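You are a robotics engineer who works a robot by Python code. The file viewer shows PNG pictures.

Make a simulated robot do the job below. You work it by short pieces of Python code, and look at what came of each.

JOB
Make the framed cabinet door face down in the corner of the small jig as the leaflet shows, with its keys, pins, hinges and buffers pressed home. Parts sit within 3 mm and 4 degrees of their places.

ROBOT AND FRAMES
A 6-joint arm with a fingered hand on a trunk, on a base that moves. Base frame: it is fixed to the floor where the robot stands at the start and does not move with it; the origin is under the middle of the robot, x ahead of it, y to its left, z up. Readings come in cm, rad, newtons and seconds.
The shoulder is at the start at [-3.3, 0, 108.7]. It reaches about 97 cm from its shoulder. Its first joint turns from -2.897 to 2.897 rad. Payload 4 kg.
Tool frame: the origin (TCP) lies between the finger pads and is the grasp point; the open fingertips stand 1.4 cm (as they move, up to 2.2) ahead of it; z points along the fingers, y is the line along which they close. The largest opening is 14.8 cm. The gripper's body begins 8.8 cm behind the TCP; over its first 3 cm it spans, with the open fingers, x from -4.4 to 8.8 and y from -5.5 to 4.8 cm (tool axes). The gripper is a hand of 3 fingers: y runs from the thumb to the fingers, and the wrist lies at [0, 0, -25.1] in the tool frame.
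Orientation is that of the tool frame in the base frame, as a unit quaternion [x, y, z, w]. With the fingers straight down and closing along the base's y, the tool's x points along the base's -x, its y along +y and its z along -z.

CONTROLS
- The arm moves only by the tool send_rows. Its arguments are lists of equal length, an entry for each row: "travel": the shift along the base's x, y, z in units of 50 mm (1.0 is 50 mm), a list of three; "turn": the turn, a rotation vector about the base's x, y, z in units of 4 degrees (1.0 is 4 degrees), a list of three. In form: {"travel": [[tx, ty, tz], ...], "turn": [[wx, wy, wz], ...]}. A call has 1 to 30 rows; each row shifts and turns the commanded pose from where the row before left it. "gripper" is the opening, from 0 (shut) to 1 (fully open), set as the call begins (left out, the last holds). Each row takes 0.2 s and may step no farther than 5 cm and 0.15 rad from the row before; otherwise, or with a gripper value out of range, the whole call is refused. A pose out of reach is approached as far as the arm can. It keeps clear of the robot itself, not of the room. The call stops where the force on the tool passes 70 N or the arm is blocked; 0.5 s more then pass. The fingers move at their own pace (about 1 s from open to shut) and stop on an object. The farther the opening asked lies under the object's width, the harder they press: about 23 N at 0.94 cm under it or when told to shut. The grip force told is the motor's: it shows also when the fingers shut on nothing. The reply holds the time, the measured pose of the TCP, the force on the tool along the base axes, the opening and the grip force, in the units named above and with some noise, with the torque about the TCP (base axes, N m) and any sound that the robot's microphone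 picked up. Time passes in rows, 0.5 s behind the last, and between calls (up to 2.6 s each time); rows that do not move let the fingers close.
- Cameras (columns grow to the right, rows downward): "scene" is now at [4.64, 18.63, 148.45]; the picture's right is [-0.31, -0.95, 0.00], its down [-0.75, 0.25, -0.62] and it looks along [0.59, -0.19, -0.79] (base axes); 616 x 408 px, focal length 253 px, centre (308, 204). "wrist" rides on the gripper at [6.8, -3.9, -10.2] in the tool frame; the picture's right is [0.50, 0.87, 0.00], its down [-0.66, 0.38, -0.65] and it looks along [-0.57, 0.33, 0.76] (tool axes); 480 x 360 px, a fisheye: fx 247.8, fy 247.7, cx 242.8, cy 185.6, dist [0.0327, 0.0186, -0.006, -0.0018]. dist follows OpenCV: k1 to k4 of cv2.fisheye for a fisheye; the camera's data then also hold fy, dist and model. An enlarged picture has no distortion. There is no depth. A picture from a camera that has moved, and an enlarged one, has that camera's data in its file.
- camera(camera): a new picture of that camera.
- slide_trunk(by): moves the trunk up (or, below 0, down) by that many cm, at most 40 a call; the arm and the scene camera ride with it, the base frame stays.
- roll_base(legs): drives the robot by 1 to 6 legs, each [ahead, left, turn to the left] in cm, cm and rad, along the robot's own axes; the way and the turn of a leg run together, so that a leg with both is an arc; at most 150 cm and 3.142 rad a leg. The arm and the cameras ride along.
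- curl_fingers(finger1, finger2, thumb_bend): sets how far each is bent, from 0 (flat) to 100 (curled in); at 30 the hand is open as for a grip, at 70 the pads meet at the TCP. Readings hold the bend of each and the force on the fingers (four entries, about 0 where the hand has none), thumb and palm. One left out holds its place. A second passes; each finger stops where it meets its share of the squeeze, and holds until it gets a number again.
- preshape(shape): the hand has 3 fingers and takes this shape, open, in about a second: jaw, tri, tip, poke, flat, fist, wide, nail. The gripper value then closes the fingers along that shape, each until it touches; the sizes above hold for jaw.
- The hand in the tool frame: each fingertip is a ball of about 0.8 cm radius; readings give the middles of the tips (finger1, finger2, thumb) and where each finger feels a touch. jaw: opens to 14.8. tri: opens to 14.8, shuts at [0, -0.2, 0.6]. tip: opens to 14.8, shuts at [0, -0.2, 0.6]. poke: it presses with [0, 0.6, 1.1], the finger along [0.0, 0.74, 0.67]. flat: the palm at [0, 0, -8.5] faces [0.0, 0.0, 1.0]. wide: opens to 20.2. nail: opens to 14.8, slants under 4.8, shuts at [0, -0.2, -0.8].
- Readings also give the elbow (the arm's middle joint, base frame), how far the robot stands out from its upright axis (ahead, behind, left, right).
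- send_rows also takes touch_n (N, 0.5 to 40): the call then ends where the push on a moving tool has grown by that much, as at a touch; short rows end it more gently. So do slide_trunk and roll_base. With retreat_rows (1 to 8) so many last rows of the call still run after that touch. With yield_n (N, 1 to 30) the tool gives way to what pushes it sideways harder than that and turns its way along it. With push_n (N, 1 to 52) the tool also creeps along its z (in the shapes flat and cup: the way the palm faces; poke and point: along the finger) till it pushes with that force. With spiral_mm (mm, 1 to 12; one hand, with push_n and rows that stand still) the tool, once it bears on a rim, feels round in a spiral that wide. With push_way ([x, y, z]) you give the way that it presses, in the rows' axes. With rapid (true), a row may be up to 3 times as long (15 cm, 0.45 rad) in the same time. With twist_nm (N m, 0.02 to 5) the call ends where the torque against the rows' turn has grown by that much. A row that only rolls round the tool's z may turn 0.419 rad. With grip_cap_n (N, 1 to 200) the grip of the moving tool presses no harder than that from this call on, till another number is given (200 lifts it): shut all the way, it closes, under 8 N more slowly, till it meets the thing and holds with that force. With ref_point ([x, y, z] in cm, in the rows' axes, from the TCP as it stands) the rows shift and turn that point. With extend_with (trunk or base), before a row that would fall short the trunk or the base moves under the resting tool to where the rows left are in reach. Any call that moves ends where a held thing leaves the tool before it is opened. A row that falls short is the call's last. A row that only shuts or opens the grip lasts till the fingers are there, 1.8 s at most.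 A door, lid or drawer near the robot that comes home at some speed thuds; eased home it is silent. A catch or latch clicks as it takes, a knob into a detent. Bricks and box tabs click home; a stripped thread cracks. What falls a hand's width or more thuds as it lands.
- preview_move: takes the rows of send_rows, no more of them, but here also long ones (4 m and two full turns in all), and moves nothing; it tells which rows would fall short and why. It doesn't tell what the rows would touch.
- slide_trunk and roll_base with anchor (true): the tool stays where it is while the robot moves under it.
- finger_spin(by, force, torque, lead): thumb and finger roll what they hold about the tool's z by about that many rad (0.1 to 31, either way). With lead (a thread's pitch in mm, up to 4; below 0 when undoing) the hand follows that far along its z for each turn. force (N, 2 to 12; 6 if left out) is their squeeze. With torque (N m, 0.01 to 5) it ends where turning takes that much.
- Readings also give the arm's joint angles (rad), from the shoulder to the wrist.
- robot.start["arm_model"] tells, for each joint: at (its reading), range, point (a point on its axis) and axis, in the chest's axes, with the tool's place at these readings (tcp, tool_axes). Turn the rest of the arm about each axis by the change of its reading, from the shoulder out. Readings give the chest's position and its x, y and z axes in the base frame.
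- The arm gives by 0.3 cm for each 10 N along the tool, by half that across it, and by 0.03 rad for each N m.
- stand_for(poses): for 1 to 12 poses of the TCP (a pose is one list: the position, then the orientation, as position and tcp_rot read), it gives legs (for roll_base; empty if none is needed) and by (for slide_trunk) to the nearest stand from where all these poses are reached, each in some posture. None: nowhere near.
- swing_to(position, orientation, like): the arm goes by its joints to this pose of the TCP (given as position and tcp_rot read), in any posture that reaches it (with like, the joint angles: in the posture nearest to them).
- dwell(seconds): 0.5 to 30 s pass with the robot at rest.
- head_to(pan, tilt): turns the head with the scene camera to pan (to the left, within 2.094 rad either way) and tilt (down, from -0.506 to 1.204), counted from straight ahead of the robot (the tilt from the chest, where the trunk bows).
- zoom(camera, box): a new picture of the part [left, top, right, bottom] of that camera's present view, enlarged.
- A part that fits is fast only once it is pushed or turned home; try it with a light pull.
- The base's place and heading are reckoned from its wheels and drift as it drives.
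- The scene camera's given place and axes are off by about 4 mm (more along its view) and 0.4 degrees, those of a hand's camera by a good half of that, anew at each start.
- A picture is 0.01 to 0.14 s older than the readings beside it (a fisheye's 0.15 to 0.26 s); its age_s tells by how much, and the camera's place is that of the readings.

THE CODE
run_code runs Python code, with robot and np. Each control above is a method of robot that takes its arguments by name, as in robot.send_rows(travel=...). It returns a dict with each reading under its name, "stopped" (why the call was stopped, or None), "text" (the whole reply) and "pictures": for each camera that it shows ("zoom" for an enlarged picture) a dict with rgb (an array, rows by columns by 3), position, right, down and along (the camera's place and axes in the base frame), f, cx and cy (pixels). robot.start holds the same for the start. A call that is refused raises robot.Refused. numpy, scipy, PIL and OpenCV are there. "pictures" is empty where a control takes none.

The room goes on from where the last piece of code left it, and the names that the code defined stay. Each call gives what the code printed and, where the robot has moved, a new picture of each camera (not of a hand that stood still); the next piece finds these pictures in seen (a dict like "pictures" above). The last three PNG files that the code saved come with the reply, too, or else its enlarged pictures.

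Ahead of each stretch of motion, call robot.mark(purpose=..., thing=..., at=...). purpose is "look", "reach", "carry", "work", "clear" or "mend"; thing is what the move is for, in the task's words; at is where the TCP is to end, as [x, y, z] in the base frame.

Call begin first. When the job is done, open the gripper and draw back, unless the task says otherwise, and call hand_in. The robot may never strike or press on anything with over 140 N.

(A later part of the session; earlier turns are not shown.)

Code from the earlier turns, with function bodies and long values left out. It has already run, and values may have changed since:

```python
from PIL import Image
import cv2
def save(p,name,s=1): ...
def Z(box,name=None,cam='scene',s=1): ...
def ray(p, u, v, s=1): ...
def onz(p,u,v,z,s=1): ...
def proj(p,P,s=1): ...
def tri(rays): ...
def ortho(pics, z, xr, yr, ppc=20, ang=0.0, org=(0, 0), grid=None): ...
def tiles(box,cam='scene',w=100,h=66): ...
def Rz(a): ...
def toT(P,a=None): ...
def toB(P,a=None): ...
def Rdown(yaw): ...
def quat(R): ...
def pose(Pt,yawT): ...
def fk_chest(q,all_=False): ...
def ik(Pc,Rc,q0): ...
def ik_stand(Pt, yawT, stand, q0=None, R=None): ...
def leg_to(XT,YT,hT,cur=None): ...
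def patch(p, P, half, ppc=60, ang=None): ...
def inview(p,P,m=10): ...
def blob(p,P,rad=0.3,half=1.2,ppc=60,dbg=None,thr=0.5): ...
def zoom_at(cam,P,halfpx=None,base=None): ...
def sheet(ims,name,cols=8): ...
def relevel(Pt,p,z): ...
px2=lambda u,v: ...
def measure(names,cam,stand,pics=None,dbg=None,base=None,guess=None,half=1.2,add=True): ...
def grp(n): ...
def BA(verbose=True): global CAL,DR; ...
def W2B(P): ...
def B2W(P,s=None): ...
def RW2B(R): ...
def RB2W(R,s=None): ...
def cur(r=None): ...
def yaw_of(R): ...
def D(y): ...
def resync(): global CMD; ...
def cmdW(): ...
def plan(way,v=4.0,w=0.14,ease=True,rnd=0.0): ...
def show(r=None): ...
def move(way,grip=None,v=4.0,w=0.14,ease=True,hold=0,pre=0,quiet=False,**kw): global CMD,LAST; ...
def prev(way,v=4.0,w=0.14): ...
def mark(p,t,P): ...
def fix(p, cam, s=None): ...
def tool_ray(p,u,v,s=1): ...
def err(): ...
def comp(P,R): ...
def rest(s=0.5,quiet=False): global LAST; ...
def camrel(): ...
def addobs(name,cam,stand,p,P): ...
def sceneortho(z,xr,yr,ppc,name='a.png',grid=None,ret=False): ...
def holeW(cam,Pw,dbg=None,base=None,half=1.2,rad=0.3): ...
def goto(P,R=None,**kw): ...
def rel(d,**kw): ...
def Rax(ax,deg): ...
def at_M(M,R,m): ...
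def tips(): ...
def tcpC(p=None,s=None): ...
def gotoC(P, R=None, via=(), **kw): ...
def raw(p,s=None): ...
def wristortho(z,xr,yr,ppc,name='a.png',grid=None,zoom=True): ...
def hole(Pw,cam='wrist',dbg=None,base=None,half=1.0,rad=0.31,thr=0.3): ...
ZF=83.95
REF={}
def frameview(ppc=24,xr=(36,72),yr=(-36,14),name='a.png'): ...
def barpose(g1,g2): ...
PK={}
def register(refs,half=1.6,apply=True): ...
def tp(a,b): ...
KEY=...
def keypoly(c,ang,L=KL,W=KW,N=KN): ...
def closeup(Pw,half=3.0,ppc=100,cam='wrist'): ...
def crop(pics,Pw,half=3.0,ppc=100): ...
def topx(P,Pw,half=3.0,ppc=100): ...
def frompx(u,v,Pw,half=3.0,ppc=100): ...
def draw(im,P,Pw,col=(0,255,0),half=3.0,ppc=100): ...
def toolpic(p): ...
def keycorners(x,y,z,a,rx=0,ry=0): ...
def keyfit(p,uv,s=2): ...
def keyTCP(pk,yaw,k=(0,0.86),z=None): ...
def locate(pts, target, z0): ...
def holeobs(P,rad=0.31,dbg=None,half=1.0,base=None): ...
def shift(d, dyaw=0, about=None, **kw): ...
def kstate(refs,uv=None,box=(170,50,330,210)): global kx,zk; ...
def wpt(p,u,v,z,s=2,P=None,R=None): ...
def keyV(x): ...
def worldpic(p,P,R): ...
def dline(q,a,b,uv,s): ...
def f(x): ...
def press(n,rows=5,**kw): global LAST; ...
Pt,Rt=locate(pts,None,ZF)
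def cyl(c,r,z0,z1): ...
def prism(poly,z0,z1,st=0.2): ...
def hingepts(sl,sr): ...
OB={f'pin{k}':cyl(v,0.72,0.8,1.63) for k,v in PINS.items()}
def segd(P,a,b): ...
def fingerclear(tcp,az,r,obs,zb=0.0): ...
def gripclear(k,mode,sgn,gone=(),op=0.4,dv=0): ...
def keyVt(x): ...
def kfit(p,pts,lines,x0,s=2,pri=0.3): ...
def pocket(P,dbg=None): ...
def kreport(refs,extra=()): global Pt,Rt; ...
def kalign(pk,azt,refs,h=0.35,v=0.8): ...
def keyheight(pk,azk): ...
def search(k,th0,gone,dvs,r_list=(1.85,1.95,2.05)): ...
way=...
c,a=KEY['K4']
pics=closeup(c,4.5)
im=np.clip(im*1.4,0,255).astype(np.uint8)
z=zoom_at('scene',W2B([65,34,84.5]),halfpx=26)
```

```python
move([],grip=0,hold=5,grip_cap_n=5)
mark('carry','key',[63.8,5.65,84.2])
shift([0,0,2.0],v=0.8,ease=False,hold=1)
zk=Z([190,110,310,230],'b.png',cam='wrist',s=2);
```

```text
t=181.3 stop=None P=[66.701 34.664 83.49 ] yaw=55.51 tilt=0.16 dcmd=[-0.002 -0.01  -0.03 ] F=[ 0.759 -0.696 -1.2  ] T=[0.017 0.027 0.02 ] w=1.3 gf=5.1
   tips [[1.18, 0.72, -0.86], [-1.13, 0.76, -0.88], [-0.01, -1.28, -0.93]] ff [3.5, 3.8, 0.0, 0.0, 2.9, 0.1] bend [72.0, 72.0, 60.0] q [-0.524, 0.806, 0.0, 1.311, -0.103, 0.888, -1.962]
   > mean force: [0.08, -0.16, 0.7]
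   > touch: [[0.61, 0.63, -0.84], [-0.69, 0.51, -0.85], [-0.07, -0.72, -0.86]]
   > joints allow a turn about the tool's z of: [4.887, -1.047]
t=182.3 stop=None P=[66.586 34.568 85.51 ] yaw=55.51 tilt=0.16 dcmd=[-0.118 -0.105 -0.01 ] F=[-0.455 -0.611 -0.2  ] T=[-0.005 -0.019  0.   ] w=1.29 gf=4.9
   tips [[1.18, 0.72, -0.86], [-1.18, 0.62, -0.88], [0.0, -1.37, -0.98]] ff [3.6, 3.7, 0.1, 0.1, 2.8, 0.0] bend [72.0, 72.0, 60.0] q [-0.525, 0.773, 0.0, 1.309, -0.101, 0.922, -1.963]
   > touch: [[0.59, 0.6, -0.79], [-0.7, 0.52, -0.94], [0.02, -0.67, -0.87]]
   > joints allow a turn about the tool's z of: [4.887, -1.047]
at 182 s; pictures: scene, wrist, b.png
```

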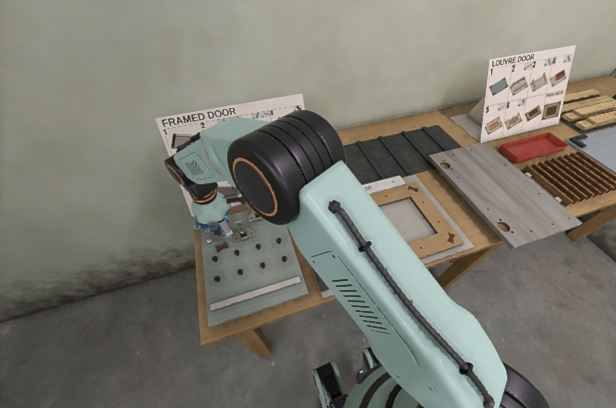

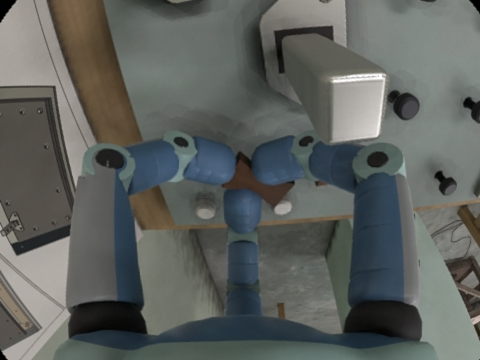

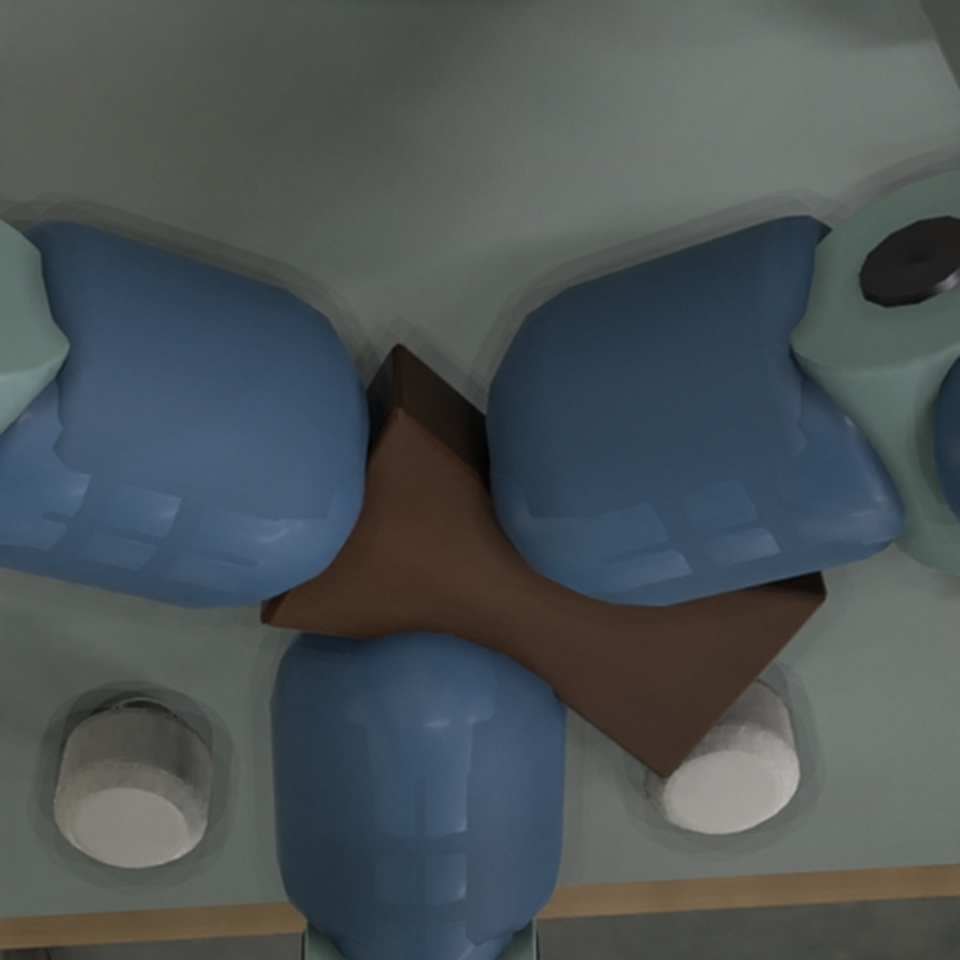

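```python
kx6=kfit(zk,[(3,(400,408)),(9,(398,343)),(2,(260,622)),(0,(668,778)),(5,(827,597))],[],[0,0.86,-0.8,88,0,0])
yw=135.2+kx6[3]-180;print(yw)
G=keyTCP(PK['BL'],yw,k=kx6[:2],z=86.0);print(G)
resync();P0=cur()[0]
way=[(P0+[0,0,6.8],None),([65.5,30,93],D(54)),([64,14,92.5],D(yw+2)),([G[0],G[1]+1.5,89],D(yw)),(G,D(yw))]
prev(way,v=3)
move(way,v=3,hold=2)
dbg=[];pts=[o for o in [holeobs(REF[r],dbg=dbg) for r in ('La','Lb','Ha','wsL')] if o];print([p[0] for p in pts]);sheet(dbg,'a.png')
zk=Z([170,60,330,220],'b.png',cam='wrist',s=2);
```

```text
kfit [ 0.166  0.859 -0.835 87.906  0.006  0.451] 2.4
43.106427644228575
[64.508  5.137 86.   ]
15 every row is in reach
fingertips at the last pose, as now bent (base frame): [[60.7, 18.7, 87.0], [62.1, 20.6, 86.9], [63.1, 18.5, 86.9]]
t=185.8 stop=None P=[64.518  5.08  86.05 ] yaw=42.85 tilt=0.23 dcmd=[ 0.009 -0.057  0.05 ] F=[-0.023 -0.097  0.1  ] T=[ 0.029 -0.007  0.   ] w=1.29 gf=5.1
   tips [[1.18, 0.72, -0.86], [-1.18, 0.62, -0.88], [0.0, -1.37, -0.98]] ff [3.5, 3.8, 0.0, 0.1, 2.6, 0.1] bend [72.0, 72.0, 60.0] q [-0.023, 0.525, 0.0, 1.763, -0.009, 0.695, -2.299]
   > mean force: [0.34, 0.19, -0.04]
   > touch: [[0.57, 0.51, -0.8], [-0.67, 0.4, -0.89], [0.05, -0.69, -0.87]]
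   > joints allow a turn about the tool's z of: [5.236, -0.698]
[array([57.712,  5.632, 83.95 ]), array([49.691,  5.614, 83.95 ])]
at 186 s; pictures: scene, wrist, a.png, b.png
```

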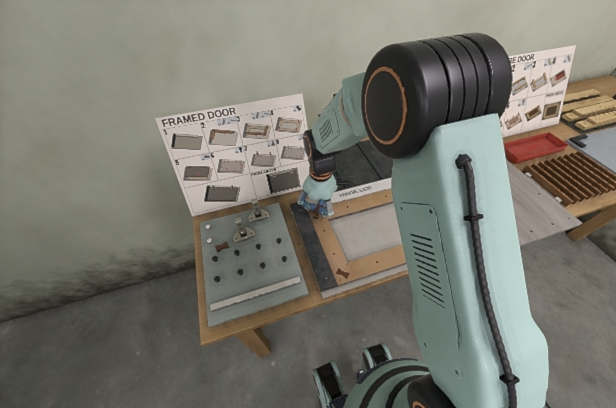

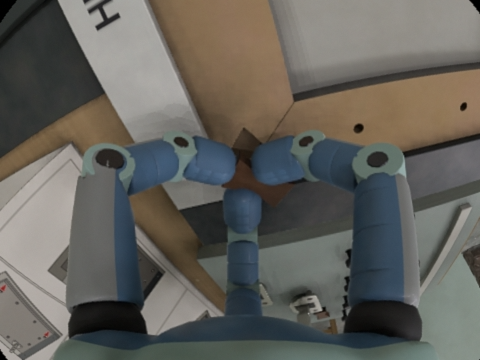

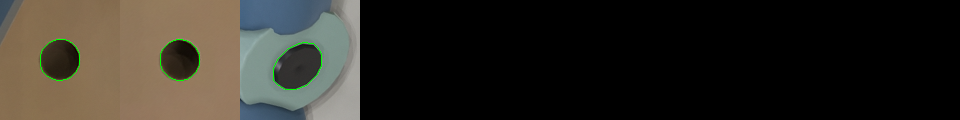

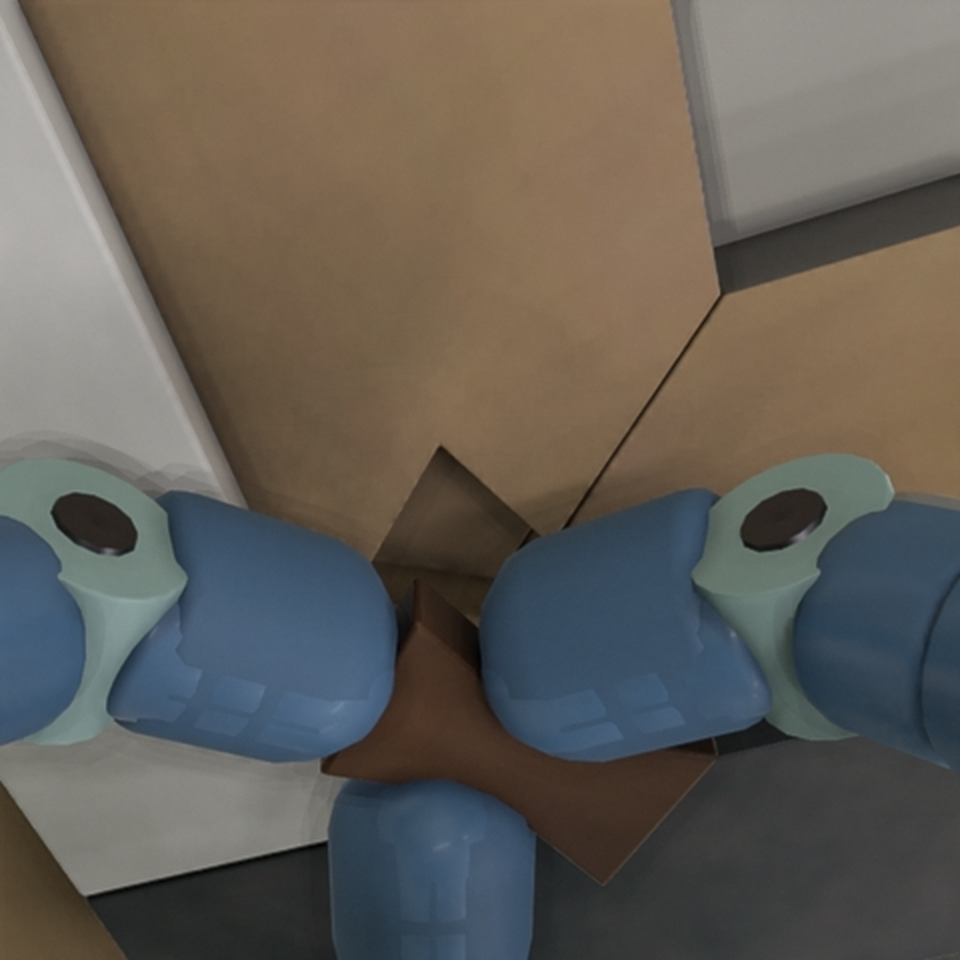

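```python
PK['BL']=np.array([63.78,5.655,ZF])
c,az=kreport(['La','Lb'])
pc=keypoly(PK['BL'],135.2,1.62,1.0,0.49);print(pc);print([wpt(zk,*uv,ZF) for uv in ((440,444),(722,294))])
kx6=kfit(zk,[(3,(417,623)),(9,(416,577)),(2,(320,771)),(0,(603,886)),(5,(717,756))],[],kx6)
c,az=kalign(PK['BL'],135.2,['La','Lb'],h=0.5)
zk=Z([190,90,310,210],'b.png',cam='wrist',s=2);
```

```text
locate dP [0.221 0.129 0.125] dyaw -0.14 res mrad 0.0
2 pts TCP [64.743  5.133 86.102] key bottom centre [64.033  5.646 86.217] az 134.95 lowest 2.251528174575796
[[61.926  6.087]
 [63.435  5.307]
 [64.225  3.804]
 [65.634  5.223]
 [64.125  6.003]
 [63.335  7.506]]
[array([64.228,  3.774, 83.95 ]), array([61.23 ,  3.081, 83.95 ])]
kfit [ 0.138  0.85  -0.824 88.091  0.685  0.027] 1.6
locate dP [0.221 0.129 0.125] dyaw -0.14 res mrad 0.0
2 pts TCP [64.743  5.133 86.102] key bottom centre [64.058  5.669 86.205] az 134.76 lowest 2.233042180384672
locate dP [0.143 0.29  0.005] dyaw 0.27 res mrad 0.0
2 pts TCP [64.464  5.357 84.3  ] key bottom centre [63.77   5.88  84.402] az 135.75 lowest 0.4333258080183242
at 187 s; pictures: scene, wrist, b.png
```

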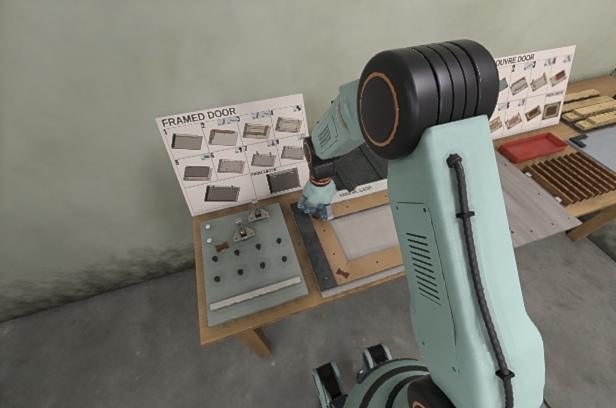

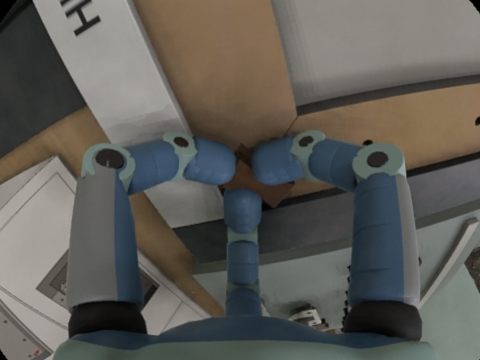

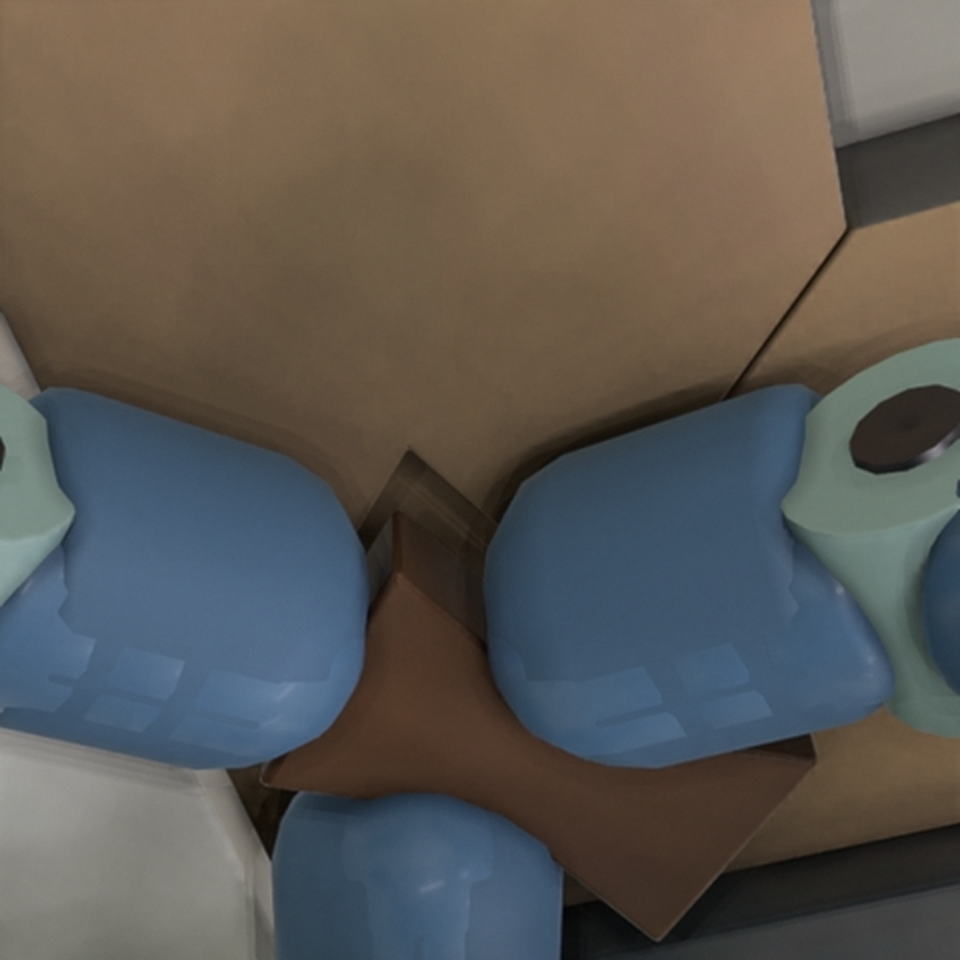

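```python
IC_BL=np.array([61.23,3.08,ZF]);PC_BL=np.array([64.228,3.774,ZF])
kx6=kfit(zk,[(3,(399,572)),(9,(397,509)),(2,(259,783)),(0,(658,942)),(5,(817,759))],[],kx6)
c,az=kreport(['Lb'],[(PC_BL,zk,410,449,2),(IC_BL,zk,849,230,2)])
print(PK['BL']-c)
```

```text
kfit [ 0.152  0.843 -0.839 88.486  0.081 -0.662] 1.6
locate dP [0.267 0.066 0.112] dyaw -0.29 res mrad 0.1
3 pts TCP [64.587  5.133 84.407] key bottom centre [63.904  5.65  84.525] az 134.79 lowest 0.565203473019892
[-0.124  0.005 -0.575]
at 187 s; pictures: 1075_zoom.png
```

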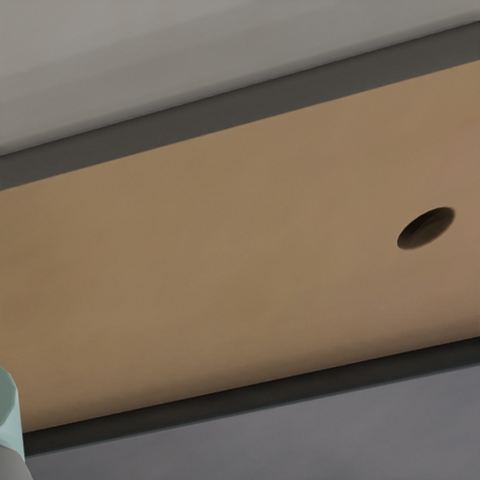

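```python
shift([-0.1,0.0,-0.15],0.4,about=kx6[:3],ease=False,quiet=True)
shift([0,0,-0.7],v=0.1,ease=False,touch_n=1.8)
rest(0.5,True)
zk=Z([190,90,310,210],'b.png',cam='wrist',s=2);
```

```text
t=188.7 stop=stopped in row 3: the force on the tool changed by as much as was asked; the commanded pose now lies on the row's line, as far along as the tool got P=[64.263  5.264 84.07 ] yaw=43.93 tilt=0.26 dcmd=[0.126 0.131 0.675] F=[0.311 0.44  0.2  ] T=[-0.005 -0.019  0.   ] w=1.29 gf=4.8
   tips [[1.18, 0.72, -0.86], [-1.18, 0.62, -0.88], [0.0, -1.31, -0.86]] ff [3.6, 3.8, 0.1, 0.1, 3.4, 0.0] bend [72.0, 72.0, 60.0] q [-0.024, 0.555, 0.0, 1.775, -0.01, 0.651, -2.311]
   > touch: [[0.58, 0.45, -0.79], [-0.74, 0.49, -0.88], [0.03, -1.12, -0.77]]
   > joints allow a turn about the tool's z of: [5.236, -0.698]
   > stopped in row 3: the force on the tool changed by as much as was asked; the commanded pose now lies on the row's line, as far along as the tool got
at 189 s; pictures: scene, wrist, b.png
```

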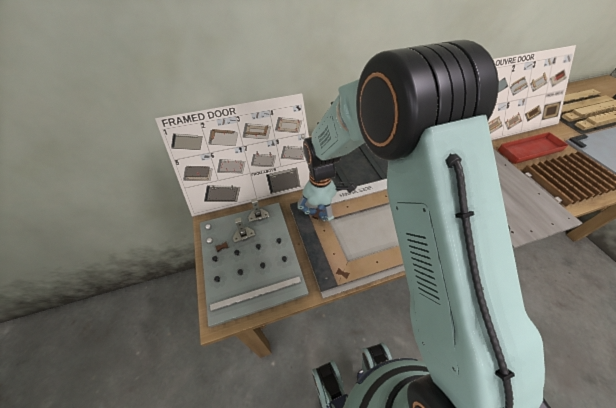

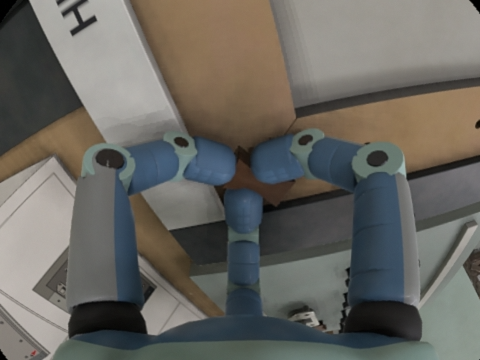

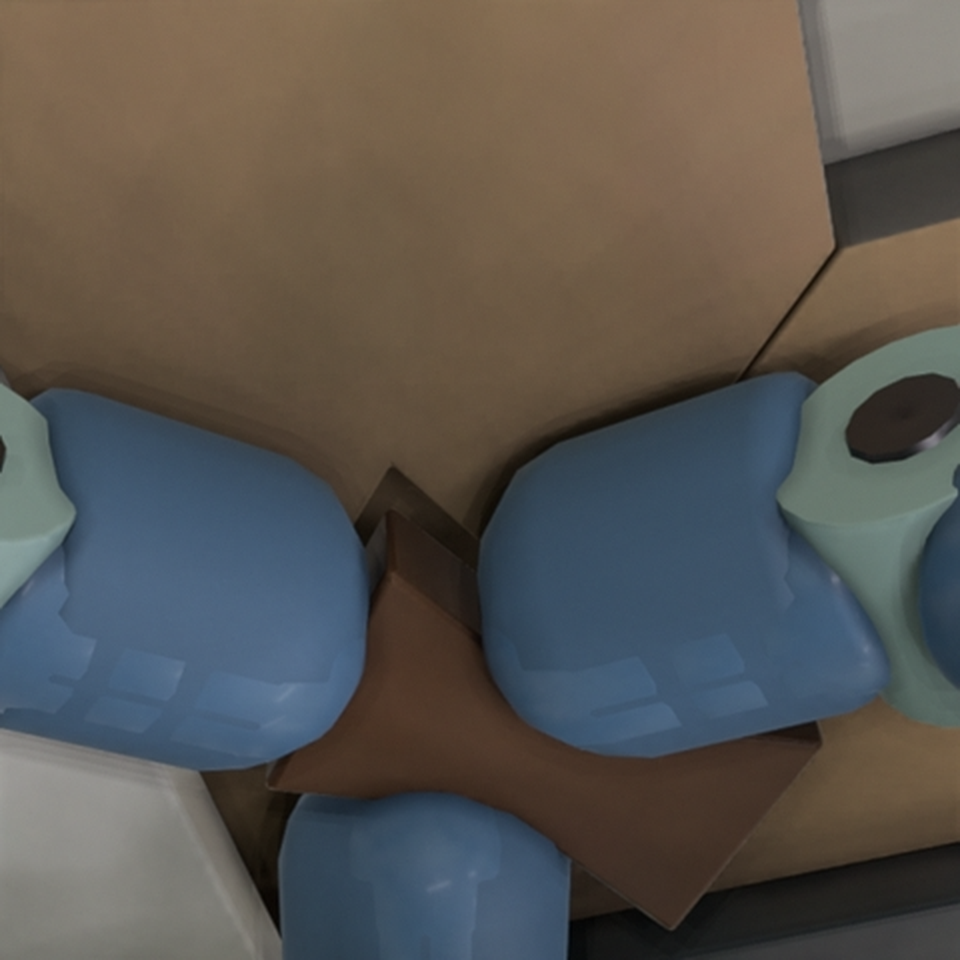

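```python
kx6=kfit(zk,[(3,(392,570)),(9,(390,508)),(2,(266,788)),(0,(672,931)),(5,(823,742))],[],kx6)
c,az=kreport(['Lb'],[(PC_BL,zk,393,464,2),(IC_BL,zk,838,248,2)])
print(PK['BL']-c)
```

```text
kfit [ 0.203  0.85  -0.818 85.933 -0.253 -1.   ] 1.1
locate dP [ 0.234  0.042 -0.049] dyaw -0.09 res mrad 0.5
3 pts TCP [64.47   5.184 84.183] key bottom centre [63.746  5.664 84.282] az 137.90 lowest 0.31216891332209684
[ 0.034 -0.009 -0.332]
at 189 s; pictures: 1083_zoom.png
```

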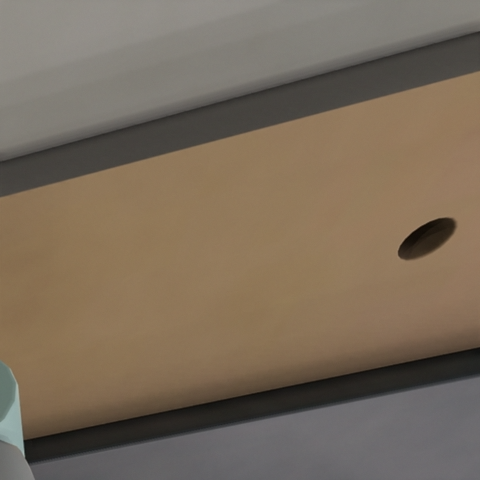

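```python
shift([0.02,0.0,0.0],-2.7,about=kx6[:3],ease=False,hold=2)
zk=Z([190,90,310,210],'b.png',cam='wrist',s=2);
```

```text
t=189.9 stop=None P=[64.114  5.156 84.14 ] yaw=41.42 tilt=0.16 dcmd=[-0.146 -0.074  0.07 ] F=[-0.362 -0.222  0.   ] T=[ 0.    0.   -0.01] w=1.27 gf=5.1
   tips [[1.23, 0.61, -0.9], [-1.26, 0.73, -0.9], [0.02, -1.32, -0.9]] ff [3.5, 3.5, 0.1, 0.0, 2.4, 0.1] bend [72.0, 72.0, 60.0] q [-0.023, 0.555, 0.0, 1.777, -0.01, 0.649, -2.269]
   > mean force: [0.15, -0.11, 0.41]
   > touch: [[0.65, 0.46, -0.86], [-0.53, 0.52, -0.91], [0.06, -0.68, -0.92]]
   > joints allow a turn about the tool's z of: [5.236, -0.698]
at 190 s; pictures: scene, wrist, b.png
```

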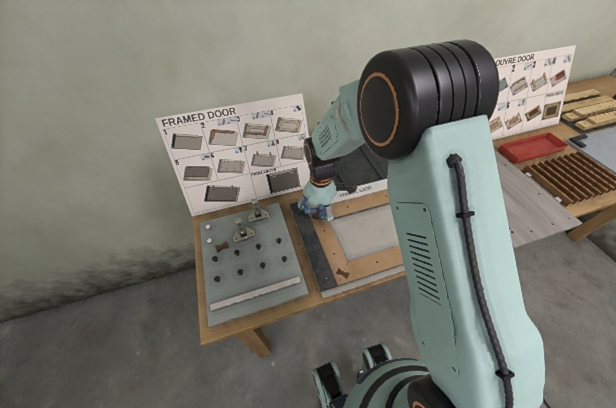

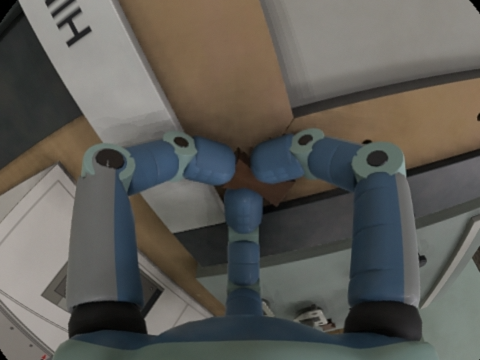

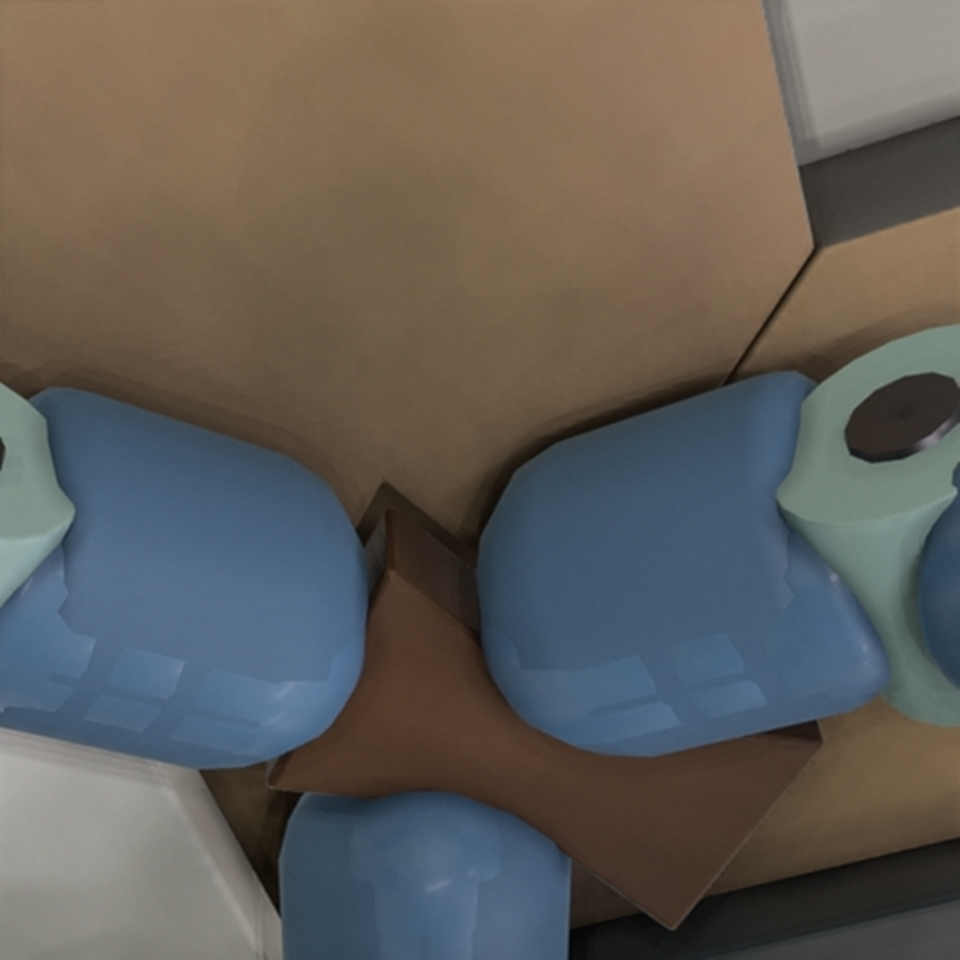

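```python
c,az=kreport(['Lb'],[(PC_BL,zk,384,481,2),(IC_BL,zk,817,248,2)])
e=PK['BL']-c;print(e)
if np.linalg.norm(e[:2])<0.06:
    move([],grip=1.75/14.8,hold=2,quiet=True)
    zk=Z([190,90,310,210],'b.png',cam='wrist',s=2)
```

```text
locate dP [0.269 0.042 0.015] dyaw -0.25 res mrad 0.0
2 pts TCP [64.439  5.063 84.202] key bottom centre [63.738  5.576 84.299] az 135.27 lowest 0.32530939105760126
[ 0.042  0.079 -0.349]
at 190 s; pictures: none, as the robot has not moved
```

```python
shift([0.02,0.06,-0.05],ease=False,hold=2)
zk=Z([190,90,310,210],'b.png',cam='wrist',s=2);
```

```text
t=190.6 stop=None P=[64.118  5.217 84.05 ] yaw=41.42 tilt=0.11 dcmd=[-0.162 -0.074  0.03 ] F=[ 0.125 -0.338  1.2  ] T=[-0.043 -0.051 -0.03 ] w=1.28 gf=4.9
   tips [[1.23, 0.61, -0.9], [-1.26, 0.73, -0.9], [0.03, -1.33, -0.92]] ff [3.6, 3.7, 0.0, 0.1, 4.1, 0.0] bend [72.0, 72.0, 60.0] q [-0.024, 0.557, 0.0, 1.777, -0.012, 0.648, -2.265]
   > mean force: [-0.5, -0.57, 1.78]
   > touch: [[0.58, 0.55, -0.73], [-0.58, 0.52, -0.94], [-0.08, -1.48, -0.84]]
   > joints allow a turn about the tool's z of: [5.236, -0.698]
at 191 s; pictures: scene, wrist, b.png
```

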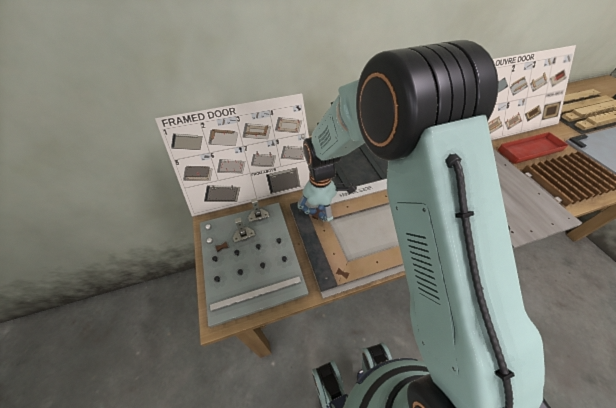

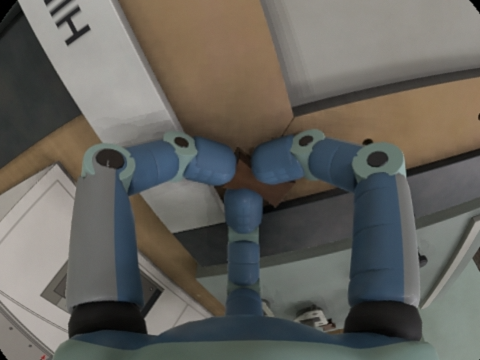

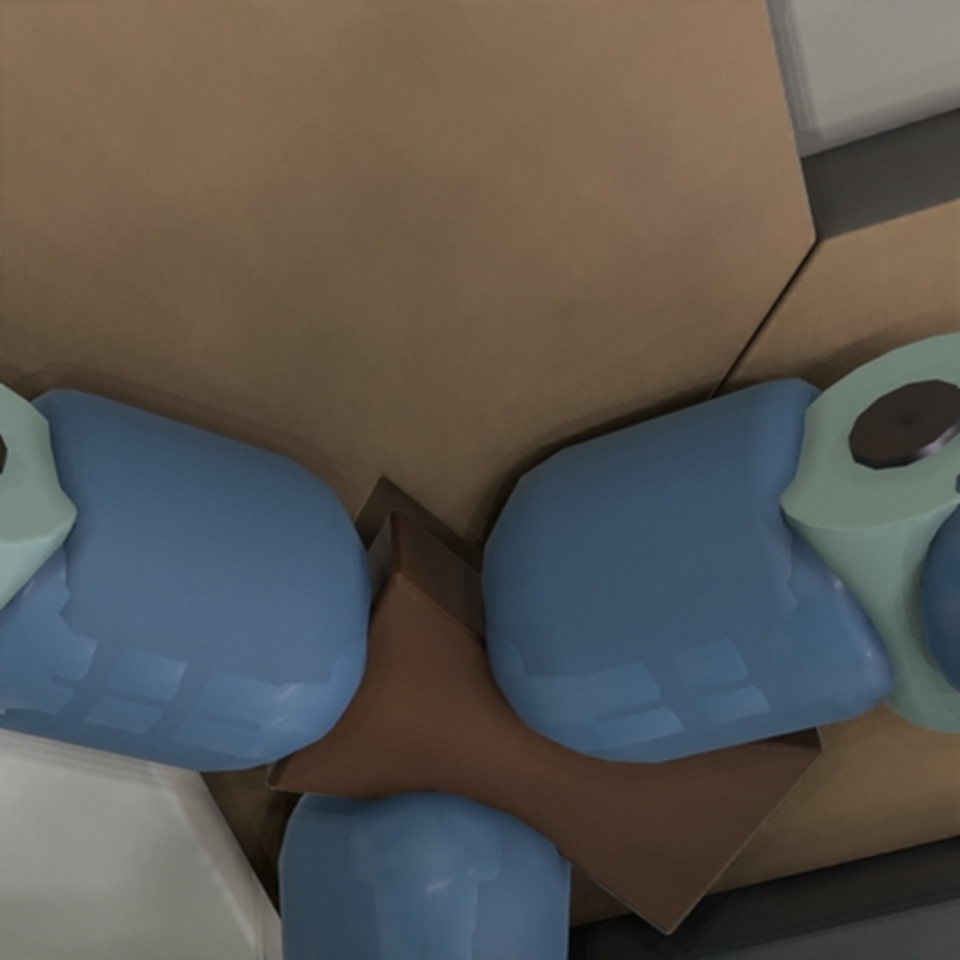

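```python
kx6=kfit(zk,[(3,(397,573)),(9,(394,511)),(2,(266,788)),(0,(668,936)),(5,(823,750))],[],kx6)
c,az=kreport(['Lb'],[(PC_BL,zk,384,475,2),(IC_BL,zk,818,241,2)]);print(PK['BL']-c)
move([],grip=1.75/14.8,hold=2,quiet=True)
mark('work','key',[63.8,5.65,84.0])
shift([0,0,1.3],v=1.0,hold=1,quiet=True)
zk=Z([190,80,310,200],'b.png',cam='wrist',s=2)
```

```text
kfit [ 0.176  0.868 -0.824 86.886 -0.275 -0.803] 1.6
locate dP [0.299 0.014 0.235] dyaw -0.12 res mrad 0.0
2 pts TCP [64.453  5.103 84.206] key bottom centre [63.758  5.645 84.309] az 134.35 lowest 0.33867986368792913
[ 0.022  0.01  -0.359]
at 193 s; pictures: scene, wrist, b.png
```

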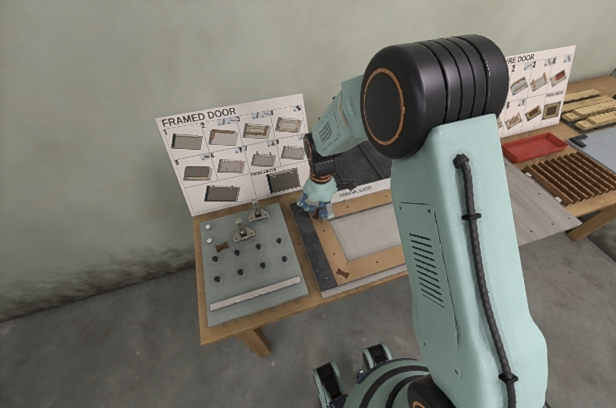

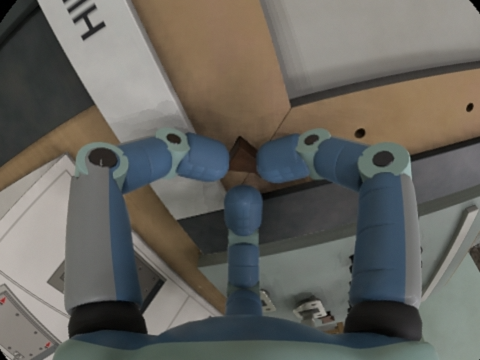

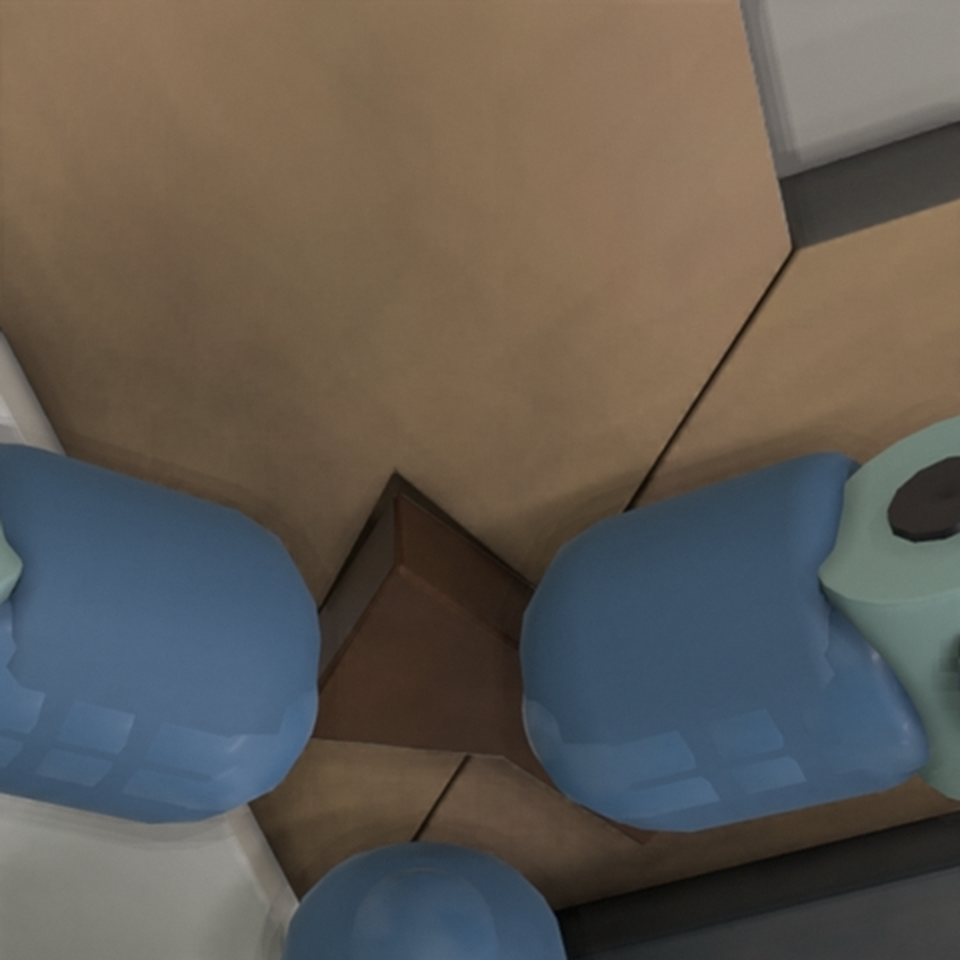

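```python
kx6=kfit(zk,[(3,(401,565)),(9,(400,492)),(1,(503,757)),(0,(641,843))],[(3,2,(321,682)),(3,4,(520,648)),(2,1,(314,738)),(9,10,(530,590)),(9,8,(321,620))],[0.1,0.9,0.8,87,0,0],pri=0.01)
c,az=kreport(['Lb','La'],[(PC_BL,zk,396,468,2),(IC_BL,zk,795,249,2)])
V=np.r_[keyVt(kx6)]@Rt.T+Pt;print(V-PK['BL']);print(keypoly([0,0],135.2))
```

```text
kfit [ 0.054  0.97   0.858 86.146 -6.212  9.62 ] 3.2
locate dP [ 0.218  0.107 -0.062] dyaw -0.10 res mrad 0.8
4 pts TCP [64.518  5.098 85.354] key bottom centre [63.806  5.646 83.788] az 135.19 lowest -0.5001730014072194
[[-0.368  1.909  0.205]
 [ 0.382  0.449  0.466]
 [ 1.86  -0.305  0.554]
 [ 0.48  -1.642  0.882]
 [-0.269 -0.182  0.621]
 [-1.748  0.571  0.534]
 [-0.398  1.767 -0.5  ]
 [ 0.351  0.307 -0.239]
 [ 1.83  -0.447 -0.151]
 [ 0.45  -1.784  0.177]
 [-0.3   -0.324 -0.084]
 [-1.778  0.429 -0.172]]
[[-1.808  0.421]
 [-0.324 -0.326]
 [ 0.434 -1.805]
 [ 1.808 -0.421]
 [ 0.324  0.326]
 [-0.434  1.805]]
at 193 s; pictures: 1100_zoom.png, 1102_zoom.png
```

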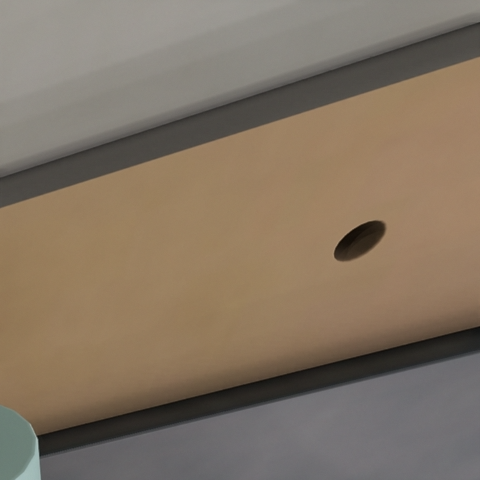

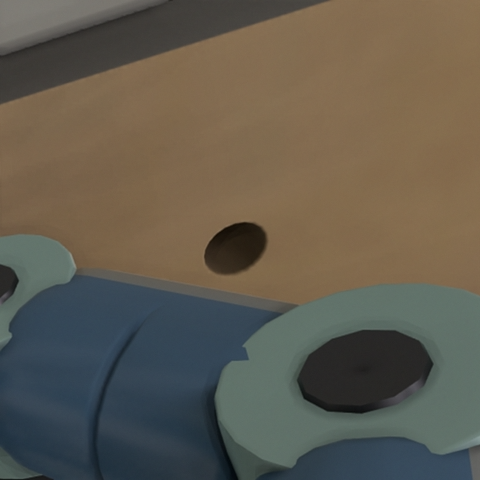

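```python
resync();d=PK['BL']+[0.15,-0.7,0]-Pt;d[2]=0
shift(d,-8,grip=0,v=0.8,hold=2,grip_cap_n=10,quiet=True)
shift([0,0,-1.8],v=0.15,ease=False,touch_n=6)
c,az=kreport(['Lb','La'])
zk=Z([190,110,310,230],'b.png',cam='wrist',s=2)
```

```text
t=196.8 stop=stopped in row 12: the force on the tool changed by as much as was asked; the commanded pose now lies on the row's line, as far along as the tool got P=[63.695  5.081 83.94 ] yaw=33.21 tilt=0.23 dcmd=[0.026 0.031 0.38 ] F=[0.237 0.56  1.8  ] T=[-0.025  0.026  0.02 ] w=0.0 gf=10.1
   tips [[0.64, 0.37, -0.78], [-0.58, 0.35, -0.74], [-0.03, -0.62, -0.82]] ff [0.0, 0.0, 0.0, 0.1, 0.1, 0.1] bend [75.0, 75.0, 65.0] q [-0.021, 0.55, 0.0, 1.796, -0.009, 0.637, -2.129]
   > joints allow a turn about the tool's z of: [5.061, -0.873]
   > stopped in row 12: the force on the tool changed by as much as was asked; the commanded pose now lies on the row's line, as far along as the tool got
locate dP [0.176 0.071 0.01 ] dyaw -0.01 res mrad 0.0
1 pts TCP [63.937  5.021 84.007] key bottom centre [63.304  5.662 82.443] az 127.23 lowest -1.8451399145832568
at 197 s; pictures: scene, wrist, b.png
```

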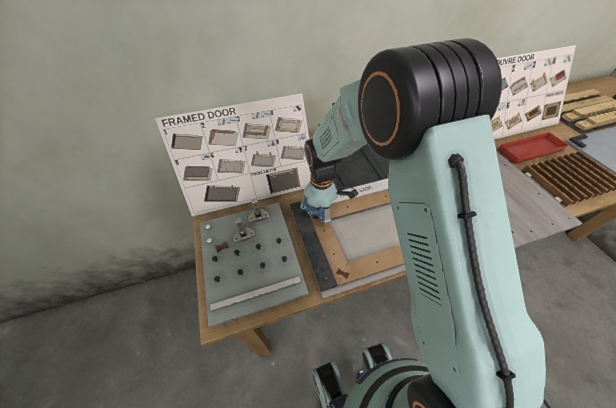

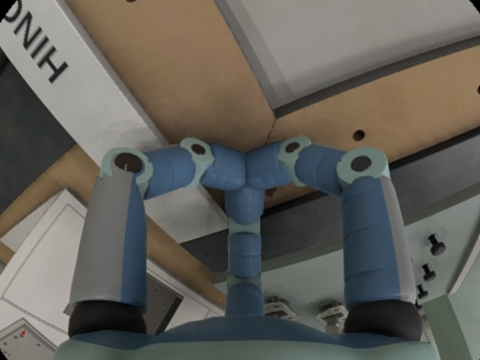

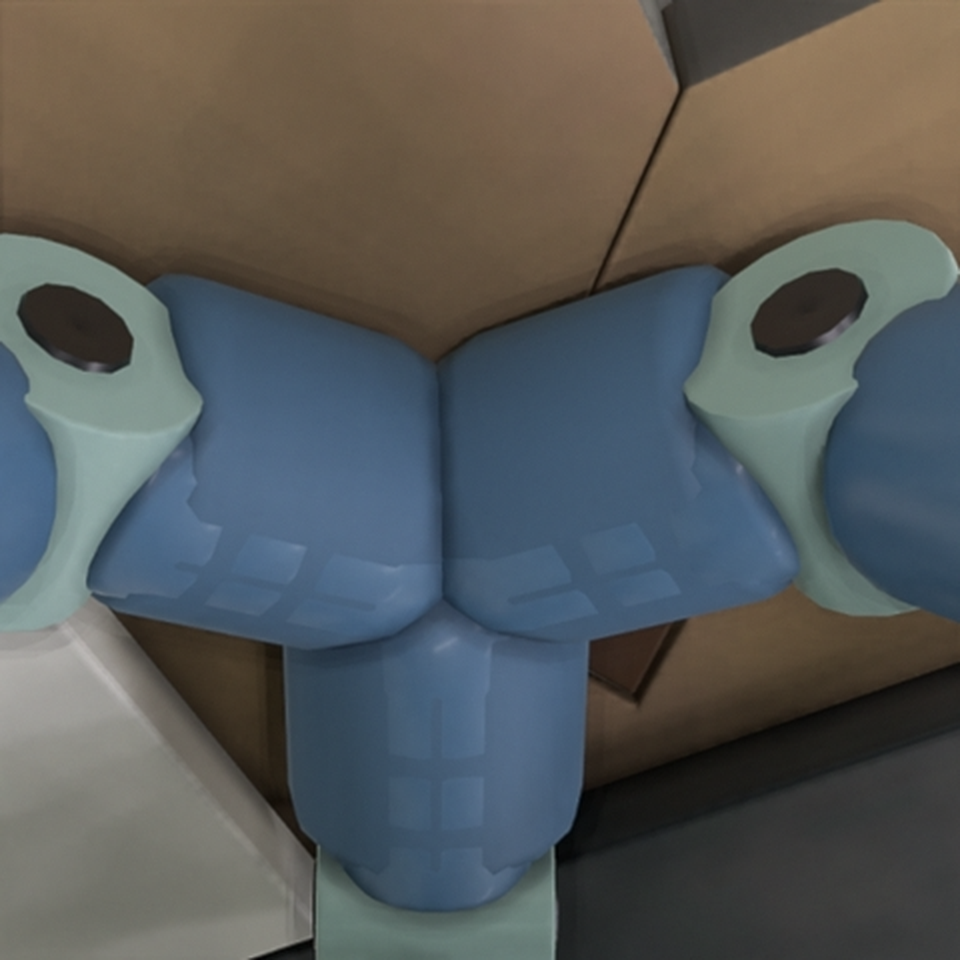

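```python
press(25,7)
zk=Z([230,170,300,220],'a.png',cam='wrist',s=1.5)
mark('reach','key',[61.6,36.4,83.6])
resync();P0=cur()[0]
move([(P0+[0,0,2.5],D(33))],grip=2.4/14.8,v=2,hold=1,quiet=True)
zq=zoom_at('wrist',W2B(PK['BL']),halfpx=34);im=cv2.resize(zq['rgb'],None,fx=2,fy=2,interpolation=cv2.INTER_CUBIC);Image.fromarray((255*(np.clip(im/170.,0,1))**0.7).astype(np.uint8)).save('b.png')
```

```text
t=198.4 stop=None P=[63.672  4.943 83.87 ] yaw=33.21 tilt=0.16 dcmd=[-0.023 -0.138 -0.07 ] F=[-3.47  0.11 24.8 ] T=[-0.006  0.145 -0.01 ] w=0.0 gf=10.1
   tips [[0.66, 0.39, -0.91], [-0.64, 0.43, -0.98], [-0.03, -0.46, -0.92]] ff [34.0, 0.0, 0.1, 0.1, 0.0, 0.0] bend [75.0, 75.0, 84.0] q [-0.021, 0.555, 0.0, 1.794, -0.01, 0.632, -2.128]
   > mean force: [-1.51, -0.45, 20.4]
   > touch: [[0.34, 0.22, -0.53], -, -]
   > joints allow a turn about the tool's z of: [5.061, -0.873]
at 199 s; pictures: scene, wrist, a.png, b.png
```

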